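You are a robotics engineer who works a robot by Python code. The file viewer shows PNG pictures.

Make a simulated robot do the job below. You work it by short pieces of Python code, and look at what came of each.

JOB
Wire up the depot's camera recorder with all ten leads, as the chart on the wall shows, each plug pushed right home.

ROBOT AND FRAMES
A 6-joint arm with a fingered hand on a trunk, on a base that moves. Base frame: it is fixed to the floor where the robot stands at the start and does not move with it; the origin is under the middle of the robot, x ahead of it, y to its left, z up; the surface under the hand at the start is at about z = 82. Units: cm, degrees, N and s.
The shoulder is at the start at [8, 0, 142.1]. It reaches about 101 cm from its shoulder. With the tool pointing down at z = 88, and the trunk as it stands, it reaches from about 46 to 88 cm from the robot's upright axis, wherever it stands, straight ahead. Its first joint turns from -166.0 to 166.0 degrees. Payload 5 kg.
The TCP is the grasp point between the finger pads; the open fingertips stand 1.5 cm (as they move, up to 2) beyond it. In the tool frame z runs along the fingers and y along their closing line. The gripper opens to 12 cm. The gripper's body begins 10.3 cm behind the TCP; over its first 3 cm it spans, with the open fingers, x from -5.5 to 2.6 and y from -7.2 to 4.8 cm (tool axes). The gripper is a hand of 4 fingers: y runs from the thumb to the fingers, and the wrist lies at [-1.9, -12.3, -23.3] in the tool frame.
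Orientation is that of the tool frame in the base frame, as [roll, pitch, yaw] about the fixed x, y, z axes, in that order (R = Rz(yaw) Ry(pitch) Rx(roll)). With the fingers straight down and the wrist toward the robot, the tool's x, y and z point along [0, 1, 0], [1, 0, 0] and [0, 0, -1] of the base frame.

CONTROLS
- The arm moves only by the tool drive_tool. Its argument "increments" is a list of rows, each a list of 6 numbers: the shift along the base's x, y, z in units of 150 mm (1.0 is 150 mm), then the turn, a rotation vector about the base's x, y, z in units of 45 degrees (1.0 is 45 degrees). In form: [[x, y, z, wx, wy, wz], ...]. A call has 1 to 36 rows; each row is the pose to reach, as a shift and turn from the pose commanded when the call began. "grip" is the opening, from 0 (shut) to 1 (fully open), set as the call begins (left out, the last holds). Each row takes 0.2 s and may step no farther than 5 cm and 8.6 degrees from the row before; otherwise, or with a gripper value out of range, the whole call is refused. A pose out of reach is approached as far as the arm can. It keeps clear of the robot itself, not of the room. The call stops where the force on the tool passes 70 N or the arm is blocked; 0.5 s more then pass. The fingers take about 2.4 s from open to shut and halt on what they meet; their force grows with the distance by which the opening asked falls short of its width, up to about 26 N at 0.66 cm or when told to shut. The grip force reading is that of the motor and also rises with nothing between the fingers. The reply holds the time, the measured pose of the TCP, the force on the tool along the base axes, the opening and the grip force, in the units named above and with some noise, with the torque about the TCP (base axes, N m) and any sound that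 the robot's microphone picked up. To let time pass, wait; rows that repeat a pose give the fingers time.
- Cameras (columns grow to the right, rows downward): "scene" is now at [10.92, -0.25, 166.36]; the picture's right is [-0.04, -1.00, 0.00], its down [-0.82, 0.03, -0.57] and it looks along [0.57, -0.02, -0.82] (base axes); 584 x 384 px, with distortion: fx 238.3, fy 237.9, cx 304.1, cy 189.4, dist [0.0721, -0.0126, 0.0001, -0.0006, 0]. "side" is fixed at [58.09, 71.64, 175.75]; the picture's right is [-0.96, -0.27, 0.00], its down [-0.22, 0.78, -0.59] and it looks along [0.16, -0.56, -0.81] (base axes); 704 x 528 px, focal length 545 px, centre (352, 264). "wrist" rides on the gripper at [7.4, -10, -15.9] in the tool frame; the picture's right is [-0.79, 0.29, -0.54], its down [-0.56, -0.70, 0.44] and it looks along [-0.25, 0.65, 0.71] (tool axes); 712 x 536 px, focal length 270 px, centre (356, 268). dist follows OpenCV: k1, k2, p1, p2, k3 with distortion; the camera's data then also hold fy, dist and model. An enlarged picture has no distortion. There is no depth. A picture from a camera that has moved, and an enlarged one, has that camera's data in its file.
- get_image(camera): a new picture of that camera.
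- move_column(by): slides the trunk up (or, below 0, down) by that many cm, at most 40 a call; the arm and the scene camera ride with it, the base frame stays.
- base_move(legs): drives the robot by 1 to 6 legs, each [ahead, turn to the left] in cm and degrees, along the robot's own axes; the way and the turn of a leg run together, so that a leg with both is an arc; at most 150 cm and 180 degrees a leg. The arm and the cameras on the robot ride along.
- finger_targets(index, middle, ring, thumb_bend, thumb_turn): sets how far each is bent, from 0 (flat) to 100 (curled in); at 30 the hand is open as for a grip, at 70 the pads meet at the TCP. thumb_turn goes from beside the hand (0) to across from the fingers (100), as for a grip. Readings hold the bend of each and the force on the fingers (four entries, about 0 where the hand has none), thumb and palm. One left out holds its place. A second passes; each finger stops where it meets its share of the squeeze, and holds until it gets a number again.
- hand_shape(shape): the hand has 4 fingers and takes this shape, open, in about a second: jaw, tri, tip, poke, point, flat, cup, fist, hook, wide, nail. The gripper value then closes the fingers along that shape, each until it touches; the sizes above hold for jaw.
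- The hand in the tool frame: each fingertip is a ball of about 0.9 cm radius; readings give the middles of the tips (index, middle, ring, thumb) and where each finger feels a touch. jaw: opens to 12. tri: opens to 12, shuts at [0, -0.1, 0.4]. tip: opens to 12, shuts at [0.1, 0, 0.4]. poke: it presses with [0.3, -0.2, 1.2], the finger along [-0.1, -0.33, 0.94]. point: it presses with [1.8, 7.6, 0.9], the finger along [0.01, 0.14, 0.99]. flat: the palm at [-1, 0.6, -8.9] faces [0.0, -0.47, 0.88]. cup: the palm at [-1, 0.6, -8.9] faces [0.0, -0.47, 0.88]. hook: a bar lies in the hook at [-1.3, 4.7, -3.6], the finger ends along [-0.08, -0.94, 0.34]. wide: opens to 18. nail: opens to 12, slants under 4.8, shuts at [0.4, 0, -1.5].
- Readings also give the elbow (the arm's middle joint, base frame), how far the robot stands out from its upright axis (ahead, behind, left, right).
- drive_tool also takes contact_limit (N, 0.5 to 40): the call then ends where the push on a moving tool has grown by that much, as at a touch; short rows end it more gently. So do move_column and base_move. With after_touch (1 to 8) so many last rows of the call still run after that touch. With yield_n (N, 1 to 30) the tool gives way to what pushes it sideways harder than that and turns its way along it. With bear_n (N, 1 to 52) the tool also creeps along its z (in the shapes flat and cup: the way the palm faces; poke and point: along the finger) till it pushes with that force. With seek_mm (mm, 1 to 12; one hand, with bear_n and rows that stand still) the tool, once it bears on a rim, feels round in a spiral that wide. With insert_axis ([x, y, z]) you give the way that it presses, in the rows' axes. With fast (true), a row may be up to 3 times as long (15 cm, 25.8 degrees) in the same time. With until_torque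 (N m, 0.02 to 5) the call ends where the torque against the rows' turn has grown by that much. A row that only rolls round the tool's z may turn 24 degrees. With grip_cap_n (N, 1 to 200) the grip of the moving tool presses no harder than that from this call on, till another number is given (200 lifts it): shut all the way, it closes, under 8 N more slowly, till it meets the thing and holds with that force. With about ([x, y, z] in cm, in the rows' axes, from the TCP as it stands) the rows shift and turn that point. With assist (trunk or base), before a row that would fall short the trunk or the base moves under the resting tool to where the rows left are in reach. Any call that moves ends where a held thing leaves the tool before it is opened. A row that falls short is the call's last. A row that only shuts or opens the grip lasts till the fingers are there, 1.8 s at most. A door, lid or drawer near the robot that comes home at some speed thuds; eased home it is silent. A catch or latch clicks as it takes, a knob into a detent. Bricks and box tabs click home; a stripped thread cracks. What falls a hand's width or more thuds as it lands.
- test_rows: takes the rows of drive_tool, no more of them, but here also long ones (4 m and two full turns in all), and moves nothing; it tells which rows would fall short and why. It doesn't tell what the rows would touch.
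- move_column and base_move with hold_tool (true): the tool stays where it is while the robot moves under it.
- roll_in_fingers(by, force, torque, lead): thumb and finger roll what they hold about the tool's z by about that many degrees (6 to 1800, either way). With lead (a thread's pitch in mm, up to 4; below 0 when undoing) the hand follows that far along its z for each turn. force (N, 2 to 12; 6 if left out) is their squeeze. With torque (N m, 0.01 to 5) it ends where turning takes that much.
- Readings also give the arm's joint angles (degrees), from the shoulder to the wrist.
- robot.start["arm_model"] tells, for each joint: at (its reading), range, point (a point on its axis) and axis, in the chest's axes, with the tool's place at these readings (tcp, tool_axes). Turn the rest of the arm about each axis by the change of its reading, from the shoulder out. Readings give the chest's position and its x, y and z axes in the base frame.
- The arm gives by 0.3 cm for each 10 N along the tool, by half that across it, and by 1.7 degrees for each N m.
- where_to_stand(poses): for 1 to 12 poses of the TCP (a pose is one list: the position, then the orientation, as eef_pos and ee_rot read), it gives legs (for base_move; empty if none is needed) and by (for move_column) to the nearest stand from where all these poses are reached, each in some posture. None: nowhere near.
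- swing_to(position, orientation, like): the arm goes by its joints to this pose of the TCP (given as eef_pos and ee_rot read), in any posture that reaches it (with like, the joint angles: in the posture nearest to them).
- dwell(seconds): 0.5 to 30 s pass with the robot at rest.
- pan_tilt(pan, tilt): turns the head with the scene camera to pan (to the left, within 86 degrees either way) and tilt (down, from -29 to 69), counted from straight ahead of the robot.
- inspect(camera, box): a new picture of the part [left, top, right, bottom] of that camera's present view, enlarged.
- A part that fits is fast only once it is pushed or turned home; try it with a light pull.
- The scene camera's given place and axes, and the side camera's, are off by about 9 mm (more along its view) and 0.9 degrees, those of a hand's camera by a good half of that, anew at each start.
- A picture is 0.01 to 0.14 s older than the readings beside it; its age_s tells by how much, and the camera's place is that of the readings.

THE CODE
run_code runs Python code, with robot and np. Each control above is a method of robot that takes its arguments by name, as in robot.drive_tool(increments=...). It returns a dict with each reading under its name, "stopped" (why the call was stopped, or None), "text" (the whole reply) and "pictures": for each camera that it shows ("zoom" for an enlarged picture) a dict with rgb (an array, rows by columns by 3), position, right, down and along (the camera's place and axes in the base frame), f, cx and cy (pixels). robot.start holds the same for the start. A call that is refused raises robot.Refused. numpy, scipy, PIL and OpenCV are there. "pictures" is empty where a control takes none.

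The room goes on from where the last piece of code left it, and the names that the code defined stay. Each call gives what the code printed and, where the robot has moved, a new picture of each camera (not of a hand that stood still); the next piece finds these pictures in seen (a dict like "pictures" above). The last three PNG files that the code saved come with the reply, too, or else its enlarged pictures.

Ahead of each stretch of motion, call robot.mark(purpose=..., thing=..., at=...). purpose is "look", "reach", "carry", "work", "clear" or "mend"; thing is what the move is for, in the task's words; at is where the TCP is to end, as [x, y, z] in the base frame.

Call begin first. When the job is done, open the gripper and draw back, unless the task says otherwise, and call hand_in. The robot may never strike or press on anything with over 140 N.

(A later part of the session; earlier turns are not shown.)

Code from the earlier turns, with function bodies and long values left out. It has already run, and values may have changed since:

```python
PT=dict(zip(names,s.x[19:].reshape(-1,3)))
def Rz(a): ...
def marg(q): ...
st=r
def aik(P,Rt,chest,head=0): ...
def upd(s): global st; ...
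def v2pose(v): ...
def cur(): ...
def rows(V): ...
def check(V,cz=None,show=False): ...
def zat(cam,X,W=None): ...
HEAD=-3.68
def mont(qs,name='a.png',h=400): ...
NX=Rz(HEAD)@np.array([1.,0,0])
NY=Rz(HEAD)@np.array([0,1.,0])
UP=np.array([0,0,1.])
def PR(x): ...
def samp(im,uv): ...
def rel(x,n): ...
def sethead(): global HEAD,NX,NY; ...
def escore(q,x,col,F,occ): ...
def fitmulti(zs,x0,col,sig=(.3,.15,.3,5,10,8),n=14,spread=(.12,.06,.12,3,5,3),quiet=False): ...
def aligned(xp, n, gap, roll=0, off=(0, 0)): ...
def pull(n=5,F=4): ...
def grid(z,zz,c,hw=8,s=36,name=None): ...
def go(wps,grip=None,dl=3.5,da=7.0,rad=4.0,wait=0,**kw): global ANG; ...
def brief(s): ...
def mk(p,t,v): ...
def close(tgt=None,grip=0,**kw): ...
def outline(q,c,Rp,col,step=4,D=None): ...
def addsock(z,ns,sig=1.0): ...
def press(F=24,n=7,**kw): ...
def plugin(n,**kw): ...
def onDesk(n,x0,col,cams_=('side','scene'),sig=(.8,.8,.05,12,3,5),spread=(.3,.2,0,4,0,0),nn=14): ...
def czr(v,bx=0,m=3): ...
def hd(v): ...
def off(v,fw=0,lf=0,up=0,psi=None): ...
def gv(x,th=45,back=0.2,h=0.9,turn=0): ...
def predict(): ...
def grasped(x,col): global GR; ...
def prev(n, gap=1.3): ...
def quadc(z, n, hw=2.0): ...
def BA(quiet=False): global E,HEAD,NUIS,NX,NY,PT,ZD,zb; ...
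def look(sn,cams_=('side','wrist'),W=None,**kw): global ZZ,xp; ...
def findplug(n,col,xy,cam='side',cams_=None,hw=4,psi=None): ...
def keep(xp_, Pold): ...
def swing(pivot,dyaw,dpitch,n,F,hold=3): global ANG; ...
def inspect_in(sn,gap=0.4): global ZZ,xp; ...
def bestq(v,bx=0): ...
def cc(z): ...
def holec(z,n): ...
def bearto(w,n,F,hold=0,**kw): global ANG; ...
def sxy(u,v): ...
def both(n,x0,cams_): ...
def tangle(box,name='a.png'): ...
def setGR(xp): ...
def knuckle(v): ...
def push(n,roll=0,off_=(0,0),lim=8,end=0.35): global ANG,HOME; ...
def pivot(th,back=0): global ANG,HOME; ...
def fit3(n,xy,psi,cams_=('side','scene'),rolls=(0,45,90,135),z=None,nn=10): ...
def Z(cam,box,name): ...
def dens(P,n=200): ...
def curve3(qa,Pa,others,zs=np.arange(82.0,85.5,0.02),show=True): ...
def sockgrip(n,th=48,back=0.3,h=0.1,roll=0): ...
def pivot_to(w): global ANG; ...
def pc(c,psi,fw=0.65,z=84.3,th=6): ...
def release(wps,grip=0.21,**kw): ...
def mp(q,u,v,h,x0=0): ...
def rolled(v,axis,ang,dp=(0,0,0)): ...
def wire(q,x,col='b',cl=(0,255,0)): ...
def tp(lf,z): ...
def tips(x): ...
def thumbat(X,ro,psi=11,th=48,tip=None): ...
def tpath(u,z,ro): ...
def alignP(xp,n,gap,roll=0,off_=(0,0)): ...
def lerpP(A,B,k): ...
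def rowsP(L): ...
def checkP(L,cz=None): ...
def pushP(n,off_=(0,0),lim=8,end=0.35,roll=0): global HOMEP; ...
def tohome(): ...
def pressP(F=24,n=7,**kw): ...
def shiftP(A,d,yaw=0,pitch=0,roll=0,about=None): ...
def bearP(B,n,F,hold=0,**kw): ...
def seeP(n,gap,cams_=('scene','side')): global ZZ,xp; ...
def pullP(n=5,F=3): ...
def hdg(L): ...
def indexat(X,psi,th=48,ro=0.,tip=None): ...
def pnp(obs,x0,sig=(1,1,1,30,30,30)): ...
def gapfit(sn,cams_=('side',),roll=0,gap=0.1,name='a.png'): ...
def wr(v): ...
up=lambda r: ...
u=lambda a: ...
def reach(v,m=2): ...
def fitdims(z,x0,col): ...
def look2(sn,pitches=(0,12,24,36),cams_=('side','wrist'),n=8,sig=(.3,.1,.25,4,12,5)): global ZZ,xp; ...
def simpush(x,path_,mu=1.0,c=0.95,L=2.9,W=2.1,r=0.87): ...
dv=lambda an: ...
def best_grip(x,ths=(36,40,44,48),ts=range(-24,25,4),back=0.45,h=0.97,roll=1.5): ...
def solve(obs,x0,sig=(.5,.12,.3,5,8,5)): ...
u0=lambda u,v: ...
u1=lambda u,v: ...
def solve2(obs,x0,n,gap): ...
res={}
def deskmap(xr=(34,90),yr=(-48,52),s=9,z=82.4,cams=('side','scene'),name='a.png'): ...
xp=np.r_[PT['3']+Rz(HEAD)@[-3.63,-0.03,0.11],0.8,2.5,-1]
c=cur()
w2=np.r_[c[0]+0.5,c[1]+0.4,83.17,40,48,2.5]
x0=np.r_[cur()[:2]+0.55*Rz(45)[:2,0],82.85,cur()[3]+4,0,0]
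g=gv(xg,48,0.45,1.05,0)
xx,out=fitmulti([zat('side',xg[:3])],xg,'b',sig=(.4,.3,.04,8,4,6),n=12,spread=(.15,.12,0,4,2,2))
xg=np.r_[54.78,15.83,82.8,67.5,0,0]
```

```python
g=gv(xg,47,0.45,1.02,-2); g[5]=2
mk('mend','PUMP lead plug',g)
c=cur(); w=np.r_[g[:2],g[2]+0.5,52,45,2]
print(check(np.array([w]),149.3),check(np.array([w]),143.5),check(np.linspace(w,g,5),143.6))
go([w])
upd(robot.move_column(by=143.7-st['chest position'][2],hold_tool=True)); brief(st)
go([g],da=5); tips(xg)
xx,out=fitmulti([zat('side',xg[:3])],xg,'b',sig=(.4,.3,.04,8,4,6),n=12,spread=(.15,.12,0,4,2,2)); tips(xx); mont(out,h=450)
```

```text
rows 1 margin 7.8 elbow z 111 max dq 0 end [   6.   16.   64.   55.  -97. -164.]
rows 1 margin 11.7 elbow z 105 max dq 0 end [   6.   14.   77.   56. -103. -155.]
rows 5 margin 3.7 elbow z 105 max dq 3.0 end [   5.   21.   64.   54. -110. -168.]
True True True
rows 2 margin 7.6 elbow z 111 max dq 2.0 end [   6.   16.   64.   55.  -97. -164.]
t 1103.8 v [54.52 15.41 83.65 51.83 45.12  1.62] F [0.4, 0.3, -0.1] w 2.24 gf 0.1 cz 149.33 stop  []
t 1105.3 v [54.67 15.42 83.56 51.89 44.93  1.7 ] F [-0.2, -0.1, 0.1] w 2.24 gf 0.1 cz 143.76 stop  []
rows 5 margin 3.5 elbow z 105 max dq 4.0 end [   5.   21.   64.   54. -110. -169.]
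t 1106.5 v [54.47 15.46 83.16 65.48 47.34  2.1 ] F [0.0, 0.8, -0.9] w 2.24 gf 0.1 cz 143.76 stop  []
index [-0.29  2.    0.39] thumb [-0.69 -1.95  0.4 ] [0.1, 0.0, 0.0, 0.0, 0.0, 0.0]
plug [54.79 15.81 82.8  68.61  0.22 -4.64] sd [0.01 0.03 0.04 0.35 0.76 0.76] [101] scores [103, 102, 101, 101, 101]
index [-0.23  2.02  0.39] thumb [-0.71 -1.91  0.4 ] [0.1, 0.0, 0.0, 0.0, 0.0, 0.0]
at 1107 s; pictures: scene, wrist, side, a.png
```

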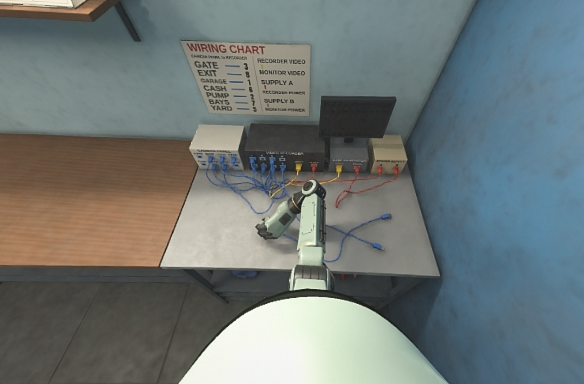

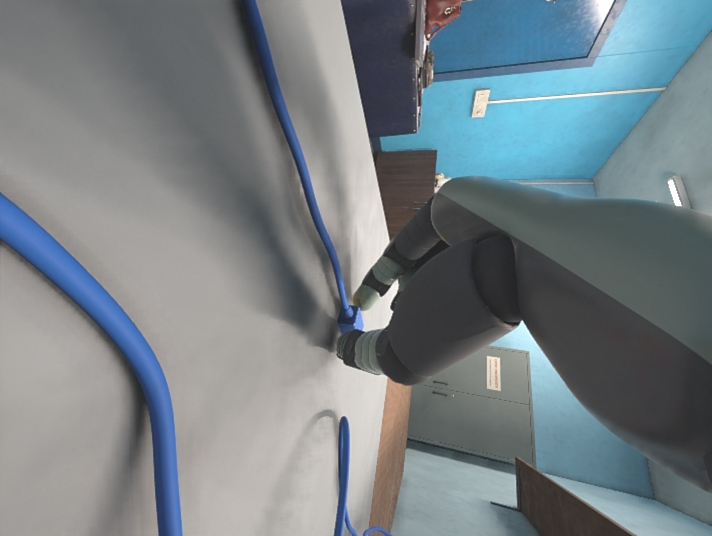

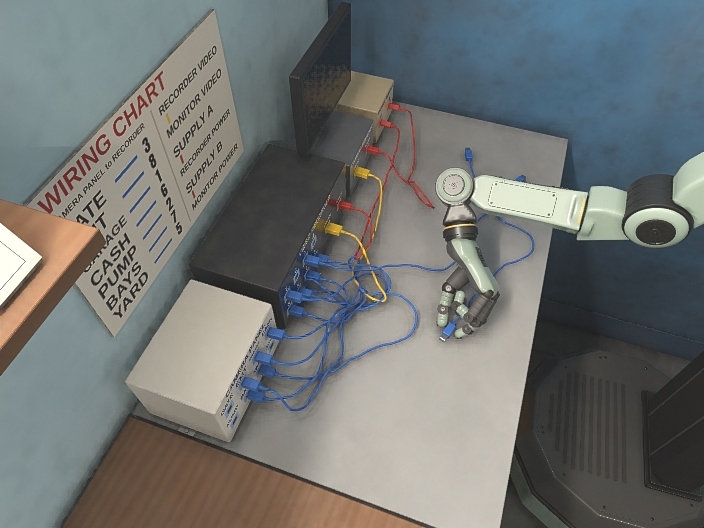

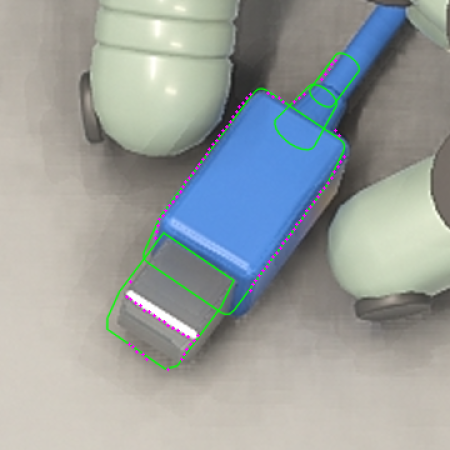

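```python
g=gv(xg,47,0.42,0.97,-0.5); g[5]=2; print(check(np.array([g])))
close(g,grip_cap_n=16)
xx,out=fitmulti([zat('side',xg[:3]),zat('wrist',xg[:3])],xg,'b',sig=(.3,.3,.1,6,6,6),n=12,spread=(.12,.1,.05,3,3,2)); tips(xx); mont(out,h=450)
```

```text
rows 1 margin 2.2 elbow z 108 max dq 0 end [   5.   22.   62.   53. -111. -170.]
True
t 1107.4 v [54.7  15.44 83.24 66.94 46.73  1.92] F [-0.2, 0.1, 1.1] w 1.42 gf 15.7 cz 143.76 stop  []
[2.4, 0.0, 0.0, 0.1, 2.1, 0.0] [0.34, 1.67, 0.47] [-0.04, -1.6, 0.3]
plug [54.71 15.68 82.67 69.52 -0.42  0.05] sd [0.01 0.02 0.01 0.33 0.54 0.95] [86, 46] scores [137, 137, 136, 127, 125]
index [-0.32  1.61  0.41] thumb [-0.33 -1.67  0.7 ] [2.4, 0.0, 0.0, 0.1, 2.1, 0.0]
at 1107 s; pictures: scene, wrist, side, a.png
```

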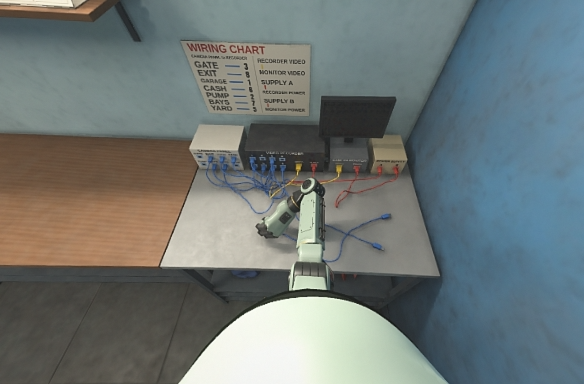

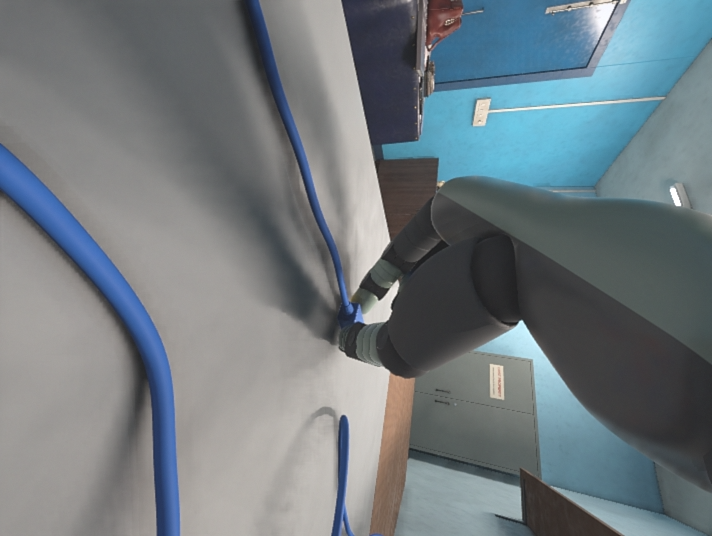

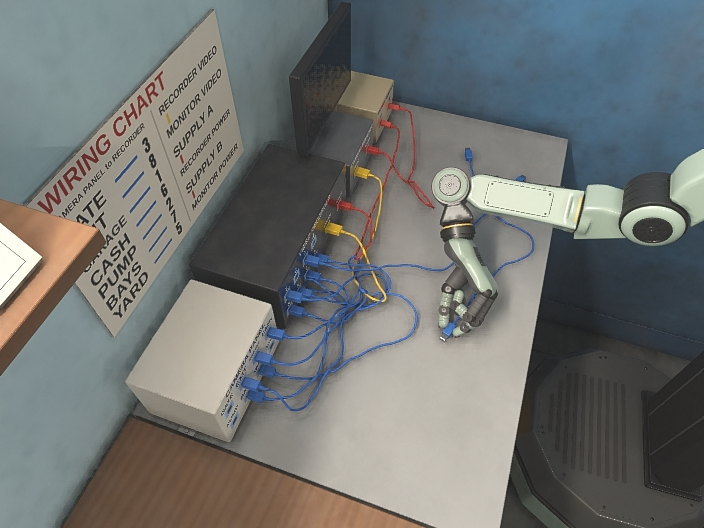

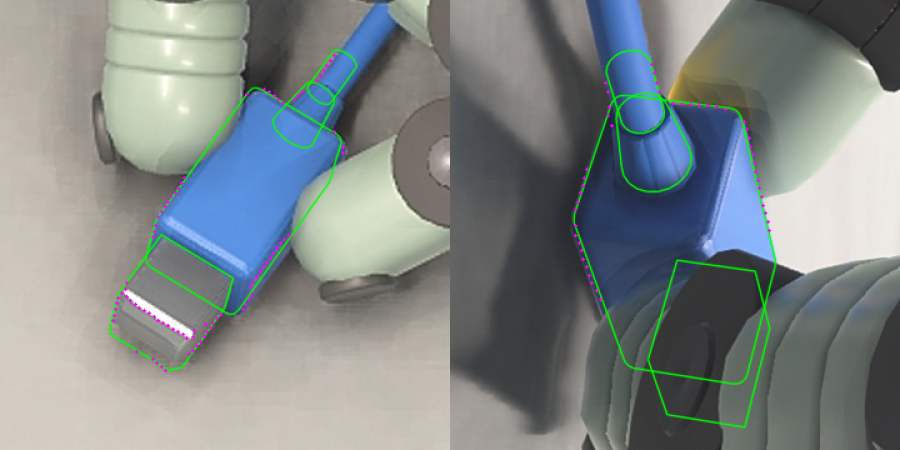

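```python
upd(robot.drive_tool(increments=[[0]*6]*2,grip=0,grip_cap_n=16)); brief(st); print(st['finger forces'],st['fingertips'][0],st['fingertips'][3])
xx,out=fitmulti([zat('side',xg[:3]),zat('wrist',xg[:3])],xx,'b',sig=(.3,.3,.1,6,6,6),n=8,spread=(.12,.1,.05,3,3,2)); tips(xx); mont(out,h=450)
```

```text
t 1108.3 v [54.72 15.44 83.22 66.84 46.73  1.92] F [0.1, 0.1, 0.0] w 1.29 gf 16.1 cz 143.76 stop  ['mean force: [-0.07, -0.05, 0.16]']
[14.1, 0.0, 0.1, 0.0, 14.3, 0.1] [0.2, 1.35, 0.46] [-0.03, -1.5, 0.28]
plug [54.74 15.64 82.68 70.28 -0.84 -0.75] sd [0.01 0.02 0.01 0.33 0.59 0.92] [78, 45] scores [134, 118, 118, 117, 116]
index [-0.19  1.31  0.49] thumb [-0.34 -1.55  0.68] [14.1, 0.0, 0.1, 0.0, 14.3, 0.1]
at 1108 s; pictures: scene, wrist, side, a.png
```

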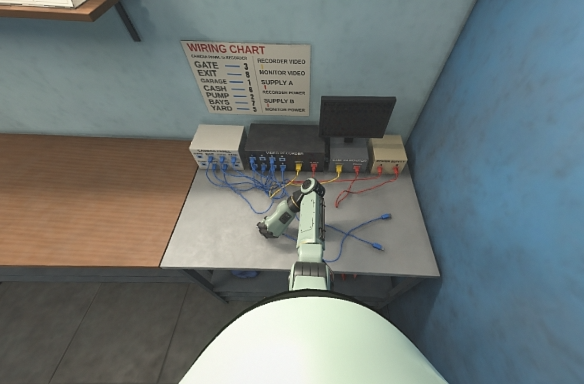

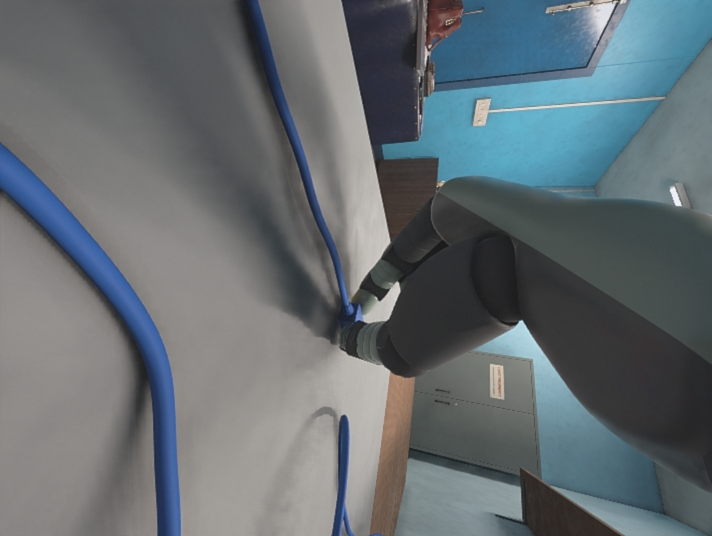

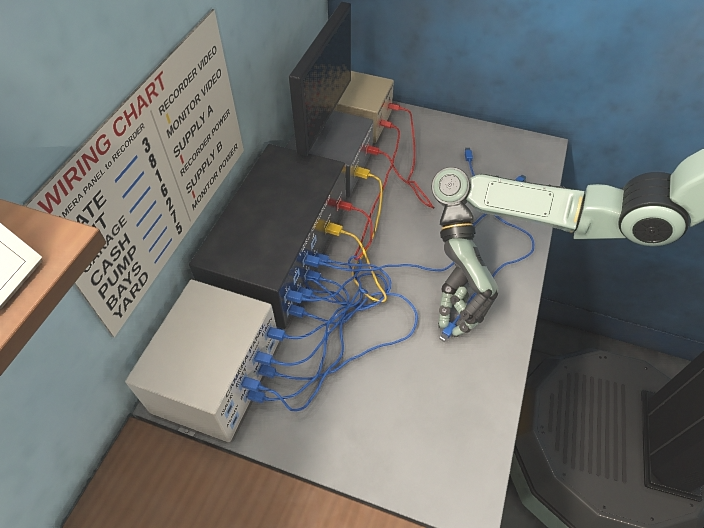

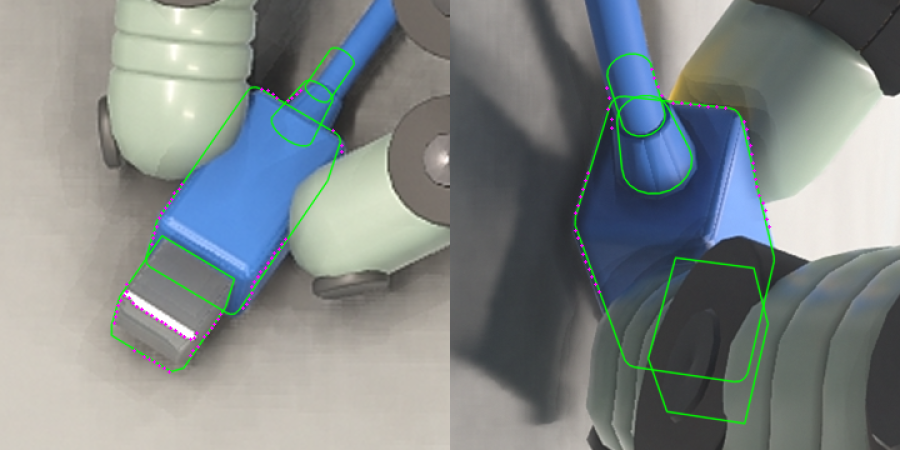

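```python
c=cur(); w=off(c,-0.2,0,-0.27); w[3]=67.2; w[5]=2.5; print(check(np.array([w])))
upd(robot.drive_tool(increments=rows([c,c,w,w]),grip=0.145)); brief(st); tips(xx)
upd(robot.drive_tool(increments=[[0]*6],grip=0,grip_cap_n=16)); brief(st); print(st['finger forces'],st['fingertips'][0],st['fingertips'][3])
xx,out=fitmulti([zat('side',xg[:3]),zat('wrist',xg[:3])],xx,'b',sig=(.3,.3,.1,6,6,6),n=8,spread=(.12,.1,.05,3,3,2)); tips(xx); mont(out,h=450)
```

```text
rows 1 margin 1.9 elbow z 108 max dq 0 end [   5.   23.   61.   53. -111. -170.]
True
t 1109.7 v [54.79 15.29 83.01 67.28 46.75  2.33] F [0.6, 0.8, 3.2] w 1.67 gf 0.1 cz 143.76 stop  []
index [-0.26  1.5   0.26] thumb [-0.42 -1.85  0.5 ] [1.4, 0.1, 0.1, 0.0, 0.9, 0.0]
t 1110.4 v [54.74 15.29 83.02 67.3  46.65  2.27] F [-0.5, 2.1, 4.1] w 1.46 gf 15.9 cz 143.76 stop  ['mean force: [0.18, 0.52, 2.91]']
[7.1, 0.0, 0.0, 0.1, 4.3, 0.1] [0.25, 1.49, 0.47] [-0.04, -1.52, 0.29]
plug [54.67 15.61 82.88 71.35 -0.54 -1.36] sd [0.01 0.03 0.01 0.49 0.96 1.12] [71, 39] scores [115, 114, 109, 107, 105]
index [-0.28  1.32  0.05] thumb [-0.42 -1.69  0.27] [7.1, 0.0, 0.0, 0.1, 4.3, 0.1]
at 1111 s; pictures: scene, wrist, side, a.png
```

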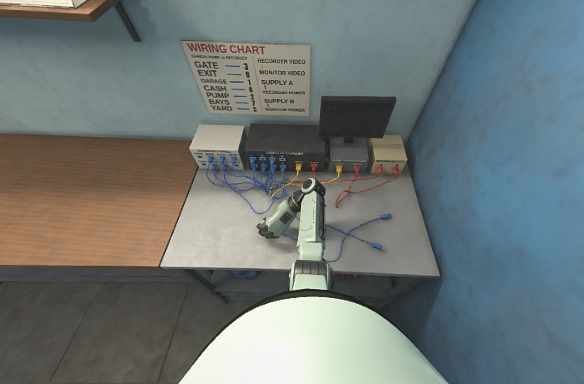

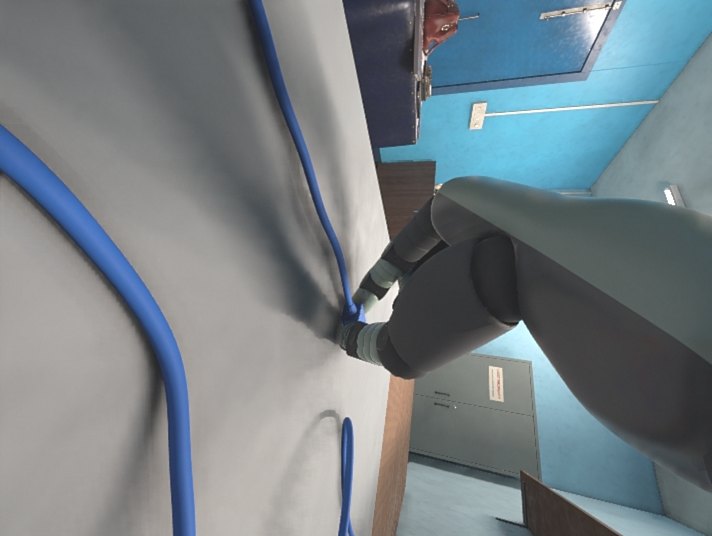

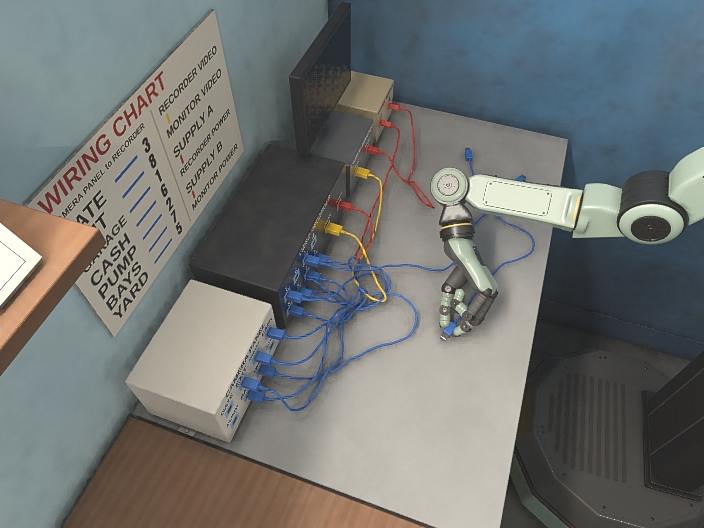

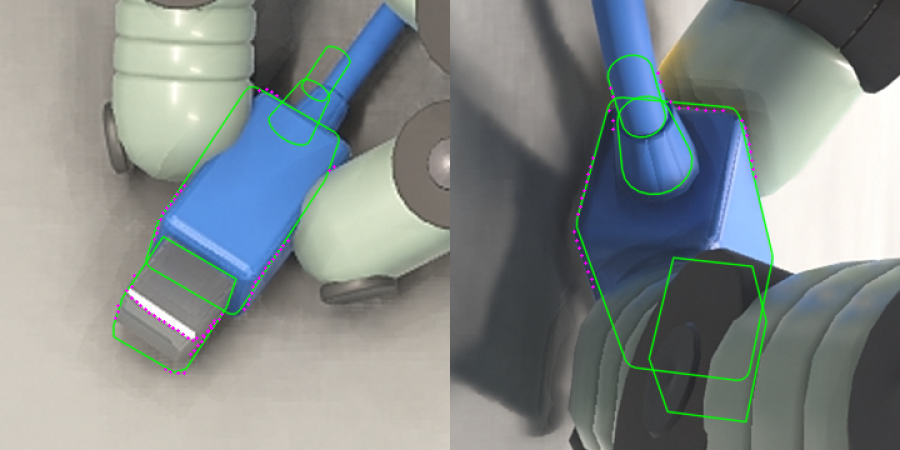

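```python
xg2=np.r_[54.72,15.68,82.8,68.5,0,0]; setGR(xg2)
c=cur()
W=[c+[0.6,0.2,4.5,-14,0,0],np.r_[63,15,95,22,47,2],np.r_[75,16.5,95,-3,47,2]]
mk('carry','PUMP lead plug',prev('2',1.0))
go(W,rad=6,wait=2,grip=0,grip_cap_n=16,contact_limit=5)
print(st['finger forces'],st['fingertips'][0],st['fingertips'][3])
upd(robot.dwell(seconds=0.5)); look2('2',pitches=(0,12))
```

```text
in hand [ 0.43  0.18 -0.24] theta_eff 46.7
rows 15 margin 1.9 elbow z 105 max dq 7.0 end [  -5.   19.   87.   38.  -60. -103.]
t 1122.0 v [75.06 16.42 94.92 -2.74 46.95  2.39] F [0.5, -0.4, 0.1] w 1.34 gf 7.2 cz 143.76 stop  []
[5.5, 0.0, 0.0, 0.0, 5.7, 0.1] [0.25, 1.49, 0.47] [0.0, -1.57, 0.36]
0 [75.19 16.33 94.7   1.43  2.08 -1.55] 106.0
12 [75.19 16.34 94.7   1.38  2.24 -1.72] 105.0
2 tip rel [-6.92 -0.79  4.23] body front rel [-8.3  -0.92  4.18] ang [ 5.1  2.1 -1.5]
index [-0.14  1.6   0.17] thumb [-0.28 -1.47  0.3 ] [5.5, 0.1, 0.1, 0.1, 5.6, 0.0]
at 1123 s; pictures: scene, wrist, side, a.png
```

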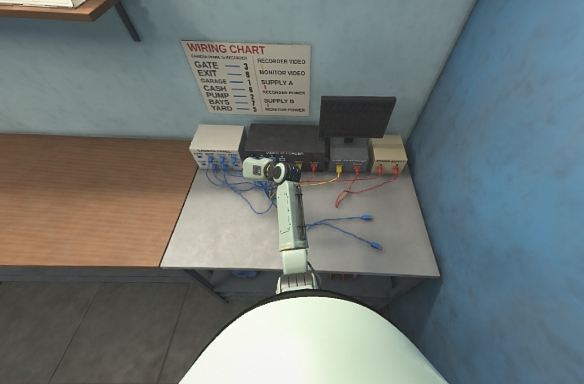

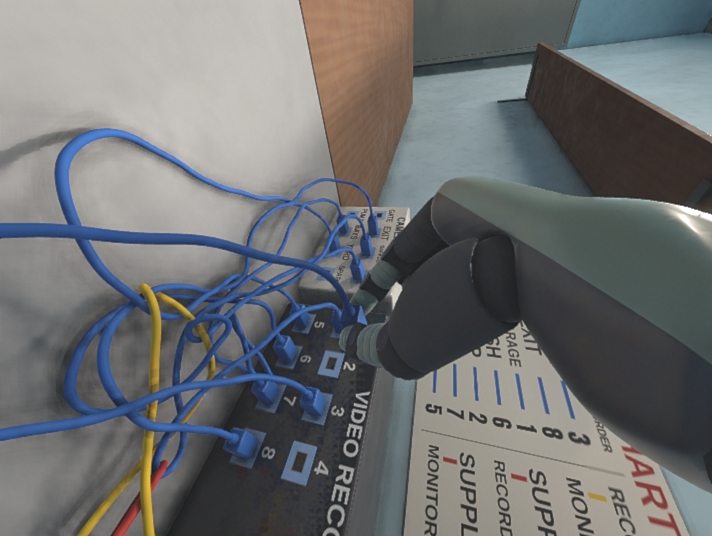

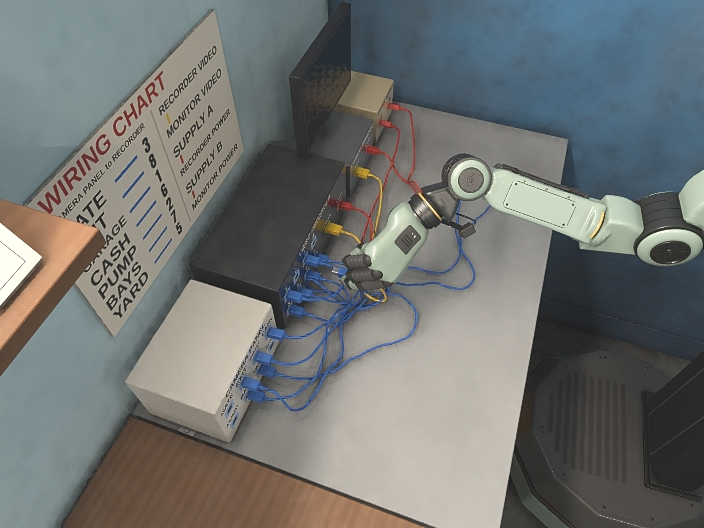

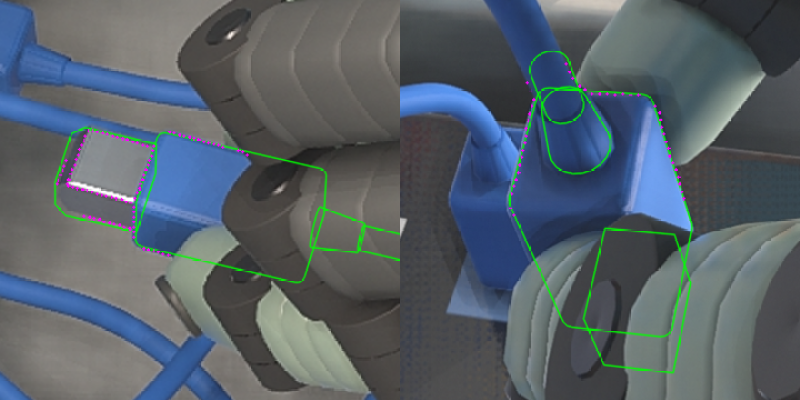

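```python
setGR(xp)
tg=aligned(xp,'2',1.38+1.0); print(tg,'knuckle',knuckle(aligned(xp,'2',0)))
go([off(tg,-0.8,0,2.0,psi=HEAD),tg],contact_limit=4,dl=2.5)
upd(robot.dwell(seconds=0.5)); look2('2',pitches=(0,8)); print('knuckle',knuckle(aligned(xp,'2',0)))
```

```text
in hand [ 0.2  -0.06 -0.25] theta_eff 45.1
[81.025 17.098 90.836 -7.883 44.856  3.708] knuckle 0.5180308343700549
rows 6 margin 55.6 elbow z 107 max dq 5.0 end [  -6.   27.   67.   40.  -49. -104.]
t 1126.1 v [80.92 17.13 90.95 -7.89 45.3   3.38] F [0.0, -0.5, 0.7] w 1.34 gf 6.8 cz 143.76 stop  []
0 [81.05 17.14 90.76 -3.3   3.38  0.15] 110.0
8 [81.1  17.16 90.77 -3.2   4.64  0.32] 103.0
2 tip rel [-1.12  0.15  0.35] body front rel [-2.5   0.14  0.27] ang [0.4 3.4 0.2]
index [-0.15  1.5   0.14] thumb [-0.4  -1.63  0.26] [5.6, 0.0, 0.0, 0.0, 5.5, 0.1]
knuckle 0.2332125050063422
at 1127 s; pictures: scene, wrist, side, a.png
```

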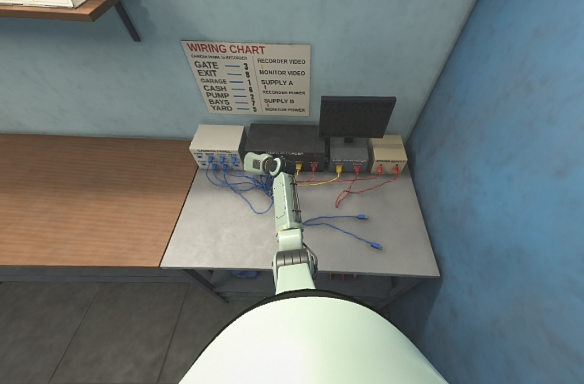

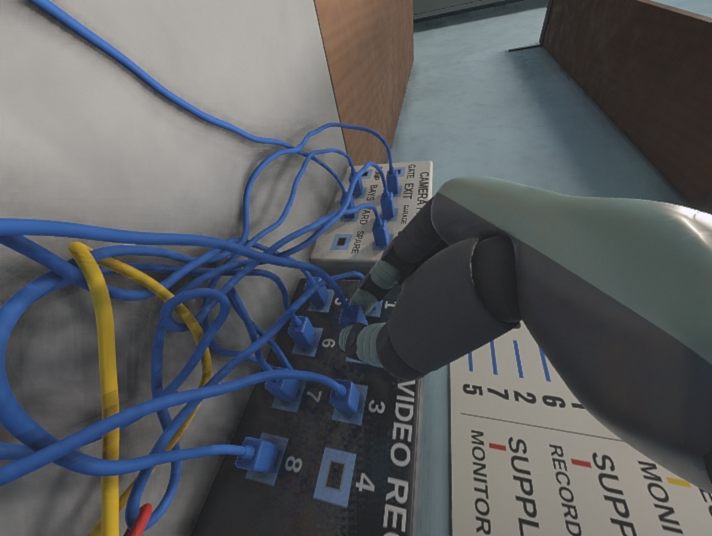

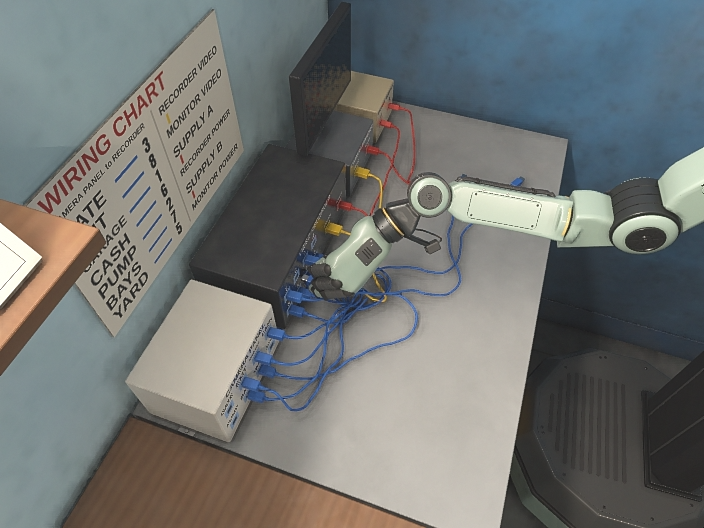

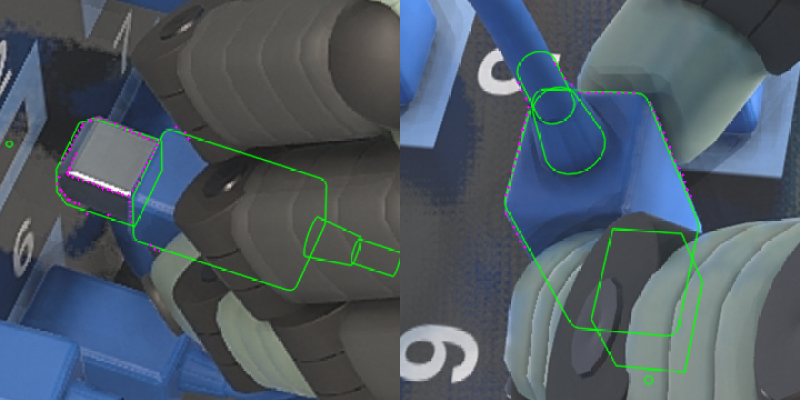

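```python
ok=push('2',lim=5,end=0.4); print(ok, st['finger forces'],st['fingertips'][0],st['fingertips'][3])
xq,out=gapfit('2',cams_=('side','wrist'),gap=0.65); tips(xq); mont(out,h=400)
```

```text
rows 7 margin 58.5 elbow z 110 max dq 2.0 end [  -6.   32.   61.   39.  -50. -103.]
t 1128.6 v [82.16 16.83 90.54 -8.55 41.48  3.22] F [-0.1, 0.4, 0.2] w 1.43 gf 12.5 cz 143.76 stop stopped in row 7: the force on the tool changed by as much as was asked; the commanded pose now lies on the ro []
to home [-1.22 -0.1  -0.24] knuckle room 0.23
False [11.6, 0.0, 0.1, 0.0, 11.2, 0.0] [0.27, 1.43, 0.41] [-0.16, -1.48, 0.34]
plug [82.47 16.9  90.48 -2.1   5.46  0.04] sd [0.01 0.01 0.01 0.41 0.56 1.52] [71, 49] scores [121, 121, 120, 119, 119]
2 tip rel [0.3  0.07 0.17] body front rel [-1.07  0.03  0.04] ang [1.6 5.5 0. ]
index [-0.32  1.36  0.04] thumb [-0.38 -1.57  0.21] [11.6, 0.0, 0.1, 0.0, 11.2, 0.0]
at 1129 s; pictures: scene, wrist, side, a.png
```

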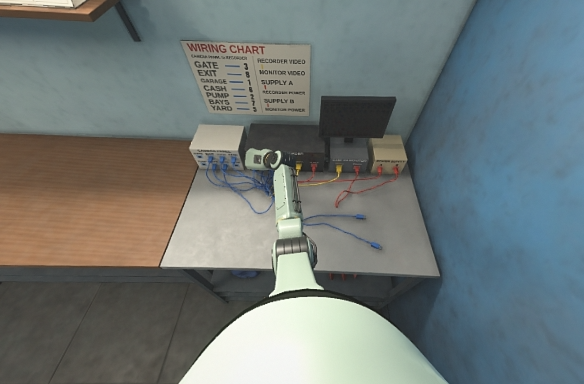

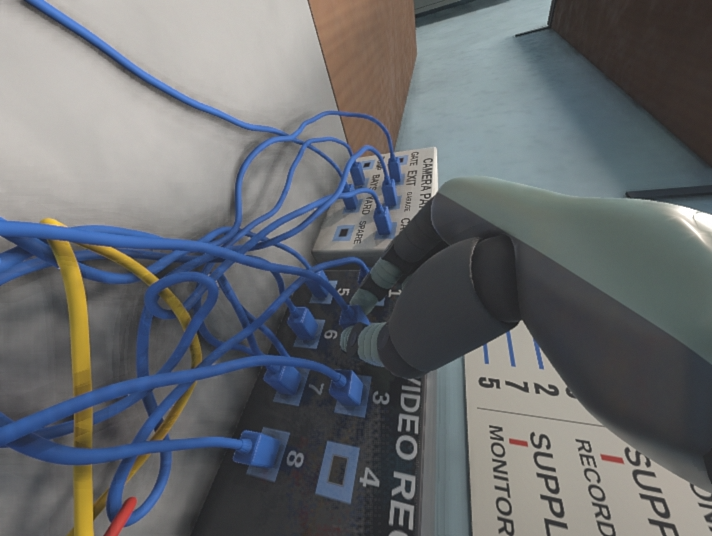

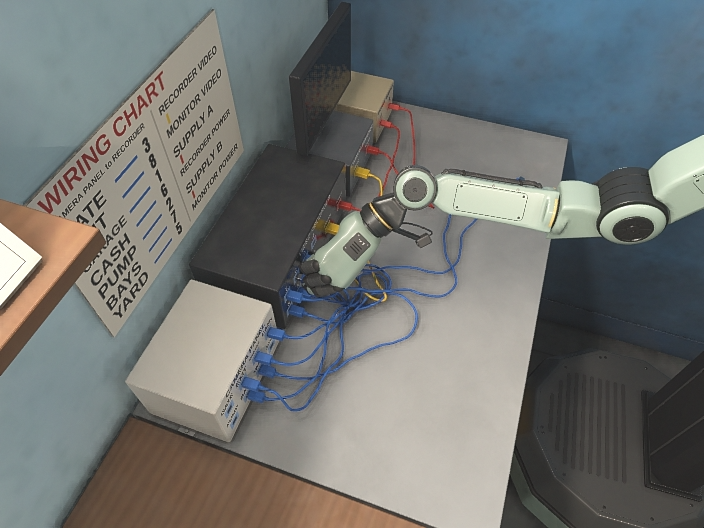

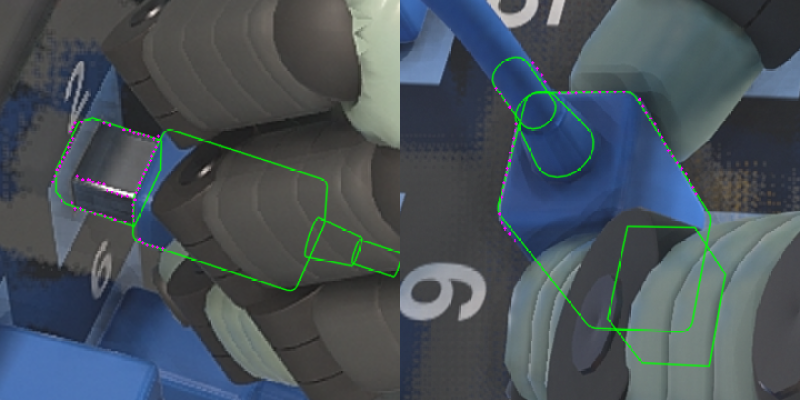

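```python
c=cur(); w=c+np.r_[0.17*UP+0.03*NY,0.8,-1.5,0]
h=bearto(w,2,8,hold=3,grip=0,grip_cap_n=12)
xq,out=gapfit('2',cams_=('side','wrist'),gap=0.65); tips(xq); mont(out,h=400)
```

```text
rows 5 margin 59.4 elbow z 111 max dq 1.0 end [  -5.   32.   61.   39.  -53. -102.]
t 1129.9 v [82.87 16.78 90.78 -8.   40.09  3.45] F [-3.4, 0.8, -0.2] w 1.37 gf 12.4 cz 143.76 stop  ['mean force: [-2.94, 1.13, -0.16]']
[0.27, 1.43, 0.41] [0.02, -1.64, 0.3] [10.9, 0.0, 0.1, 0.0, 10.0, 0.0] [0.01, 0.05, 0.01]
plug [82.8  16.92 90.64 -1.88  2.55  3.62] sd [0.01 0.01 0.01 0.44 0.51 1.3 ] [74, 51] scores [119, 119, 119, 119, 119]
2 tip rel [0.64 0.11 0.19] body front rel [-0.74  0.07  0.12] ang [1.8 2.6 3.6]
index [0.05 1.31 0.13] thumb [-0.16 -1.76  0.19] [10.9, 0.0, 0.1, 0.0, 10.0, 0.0]
at 1130 s; pictures: scene, wrist, side, a.png
```

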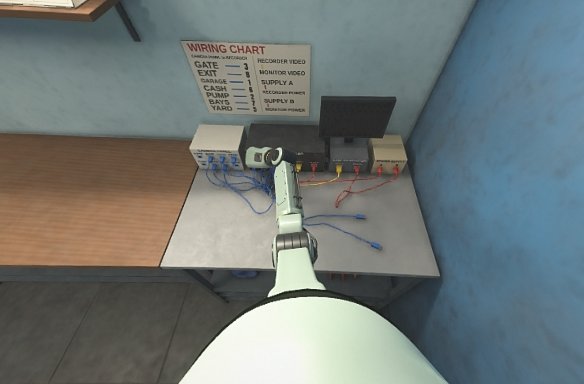

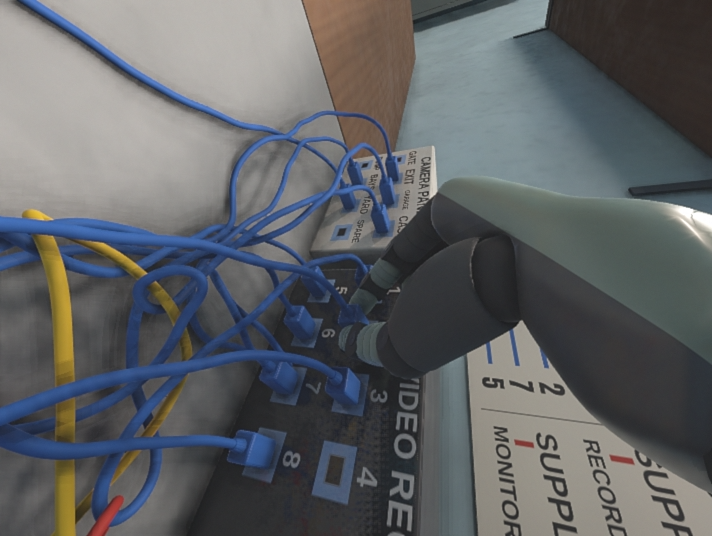

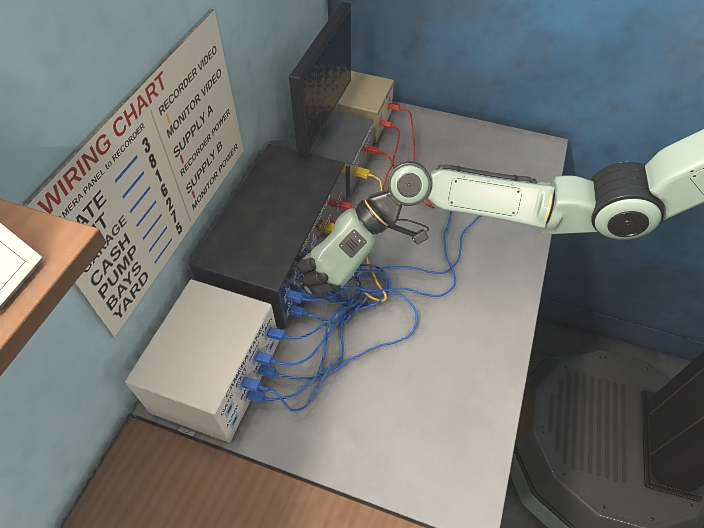

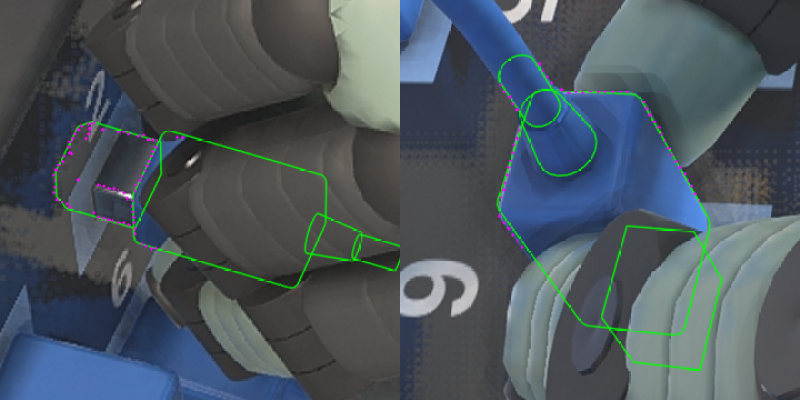

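```python
c=cur(); w=np.r_[c[:3]-0.12*NX+0.12*NY+[0,0,-0.05],-5,49,3]
print(knuckle(w+np.r_[0.8*NX,0,0,0]))
pivot_to(w); print(st['fingertips'][0],st['fingertips'][3])
xq,out=gapfit('2',cams_=('side','wrist'),gap=0.7); tips(xq); mont(out,h=400)
gap=-((xq[:3]+1.4*PR(xq)[1][:,0]-PT['2'])@NX)
HOME=cur()+np.r_[gap*NX,0,0,0]; print(gap,knuckle(HOME))
if gap<0.9:
    snap=press(24,8,grip=0,grip_cap_n=200); print(snap,st['fingertips'][0],st['fingertips'][3])
```

```text
0.8234363542814501
rows 4 margin 57.4 elbow z 110 max dq 6.0 end [  -5.   29.   62.   45.  -46. -114.]
t 1131.1 v [82.9  16.8  90.79 -4.99 48.77  2.64] F [-2.1, -0.3, 0.3] w 1.41 gf 1.9 cz 143.76 stop  []
t 1132.0 v [82.74 16.87 90.68 -4.95 48.68  2.78] F [0.0, -0.8, -0.2] w 1.41 gf 11.4 cz 143.76 stop  ['mean force: [-0.69, 0.05, 0.0]']
[10.1, 0.1, 0.1, 0.0, 10.7, 0.1]
[0.22, 1.36, 0.36] [0.02, -1.52, 0.32]
plug [82.89 16.87 90.42 -4.22  2.95  3.98] sd [0.01 0.01 0.01 0.52 0.57 1.21] [72, 52] scores [108, 107, 107, 107, 107]
2 tip rel [ 0.73 -0.04 -0.01] body front rel [-0.64 -0.03 -0.08] ang [-0.6  3.   4. ]
index [-0.29  1.35  0.27] thumb [-0.23 -1.54  0.31] [10.1, 0.1, 0.1, 0.0, 10.7, 0.1]
0.6444868734749768 0.959056613448835
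t 1133.8 v [83.68 16.92 90.88 -4.7  48.68  2.91] F [-23.5, -0.9, 4.5] w 1.28 gf 25.8 cz 143.78 stop  ['mean force: [-13.7, -0.37, 2.65]', 'heard: snap']
to home [0.29 0.11 0.2 ] [26.7, 0.0, 0.1, 0.0, 29.0, 0.0]
True [0.32, 1.3, 0.44] [0.04, -1.44, 0.33]
at 1134 s; pictures: scene, wrist, side, a.png
```

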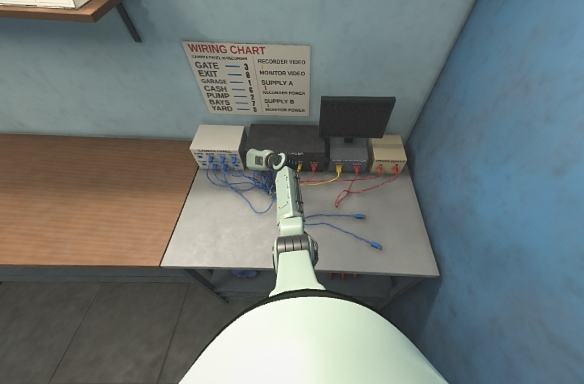

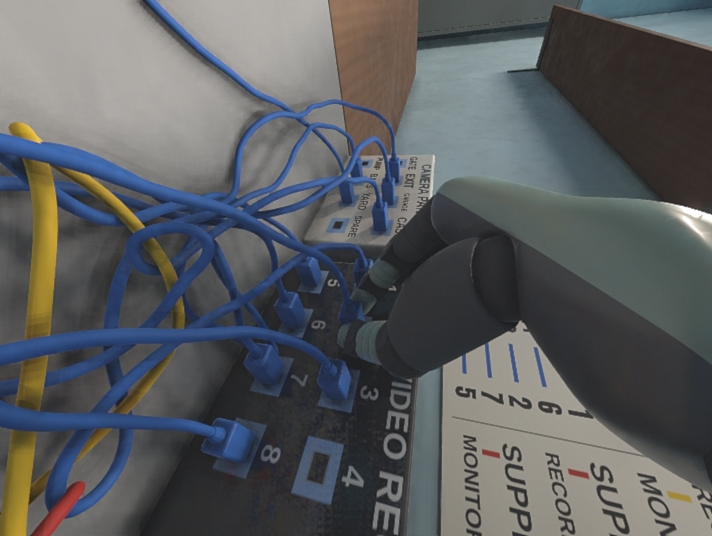

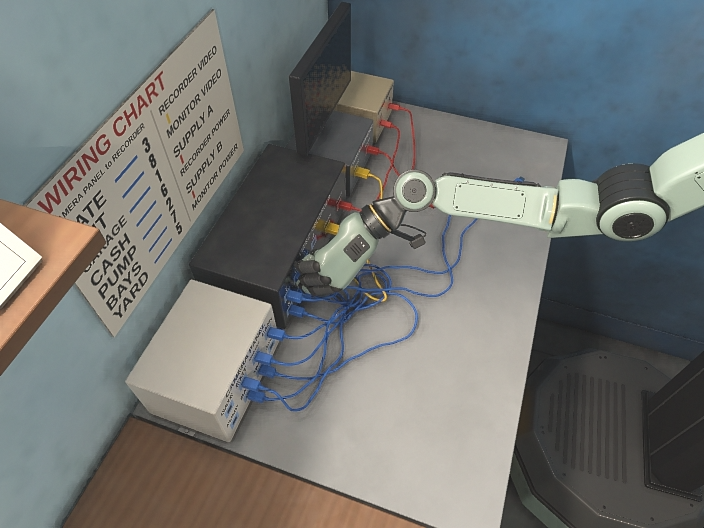

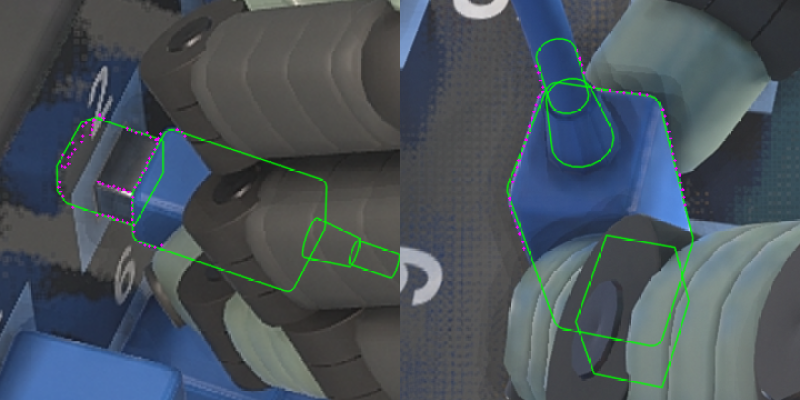

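```python
pull(5,3)
_=deskmap(s=11,cams=('scene',),name='b.png')
xx,o=findplug('A','b',(59,-23),cam='scene',cams_=('scene',),hw=3); res['A']=xx
xx2,o2=findplug('P2s','b',(46,-28.5),cam='scene',cams_=('scene',),hw=2); print(res['P2'])
mont(o+o2,h=400)
```

```text
t 1135.1 v [83.34 16.91 90.84 -4.9  49.19  2.94] F [4.2, -0.9, -0.4] w 1.14 gf 26.2 cz 143.81 stop  ['mean force: [-2.12, 0.09, 1.03]']
pull adv [-0.35 -0.03 -0.04]
plug [ 58.66 -23.84  82.79 -93.06  -6.05   0.34] sd [0.02 0.02 0.04 0.81 1.36 1.78] [98] scores [95, 95, 93, 93, 93]
plug [  46.14  -27.82   82.78 -119.06   -3.21    0.88] sd [0.02 0.02 0.04 1.1  2.12 1.67] [112] scores [109, 109, 109, 109, 109]
[  45.802  -28.531   82.784 -116.79    -3.142   -0.887]
at 1135 s; pictures: scene, wrist, side, b.png, a.png
```

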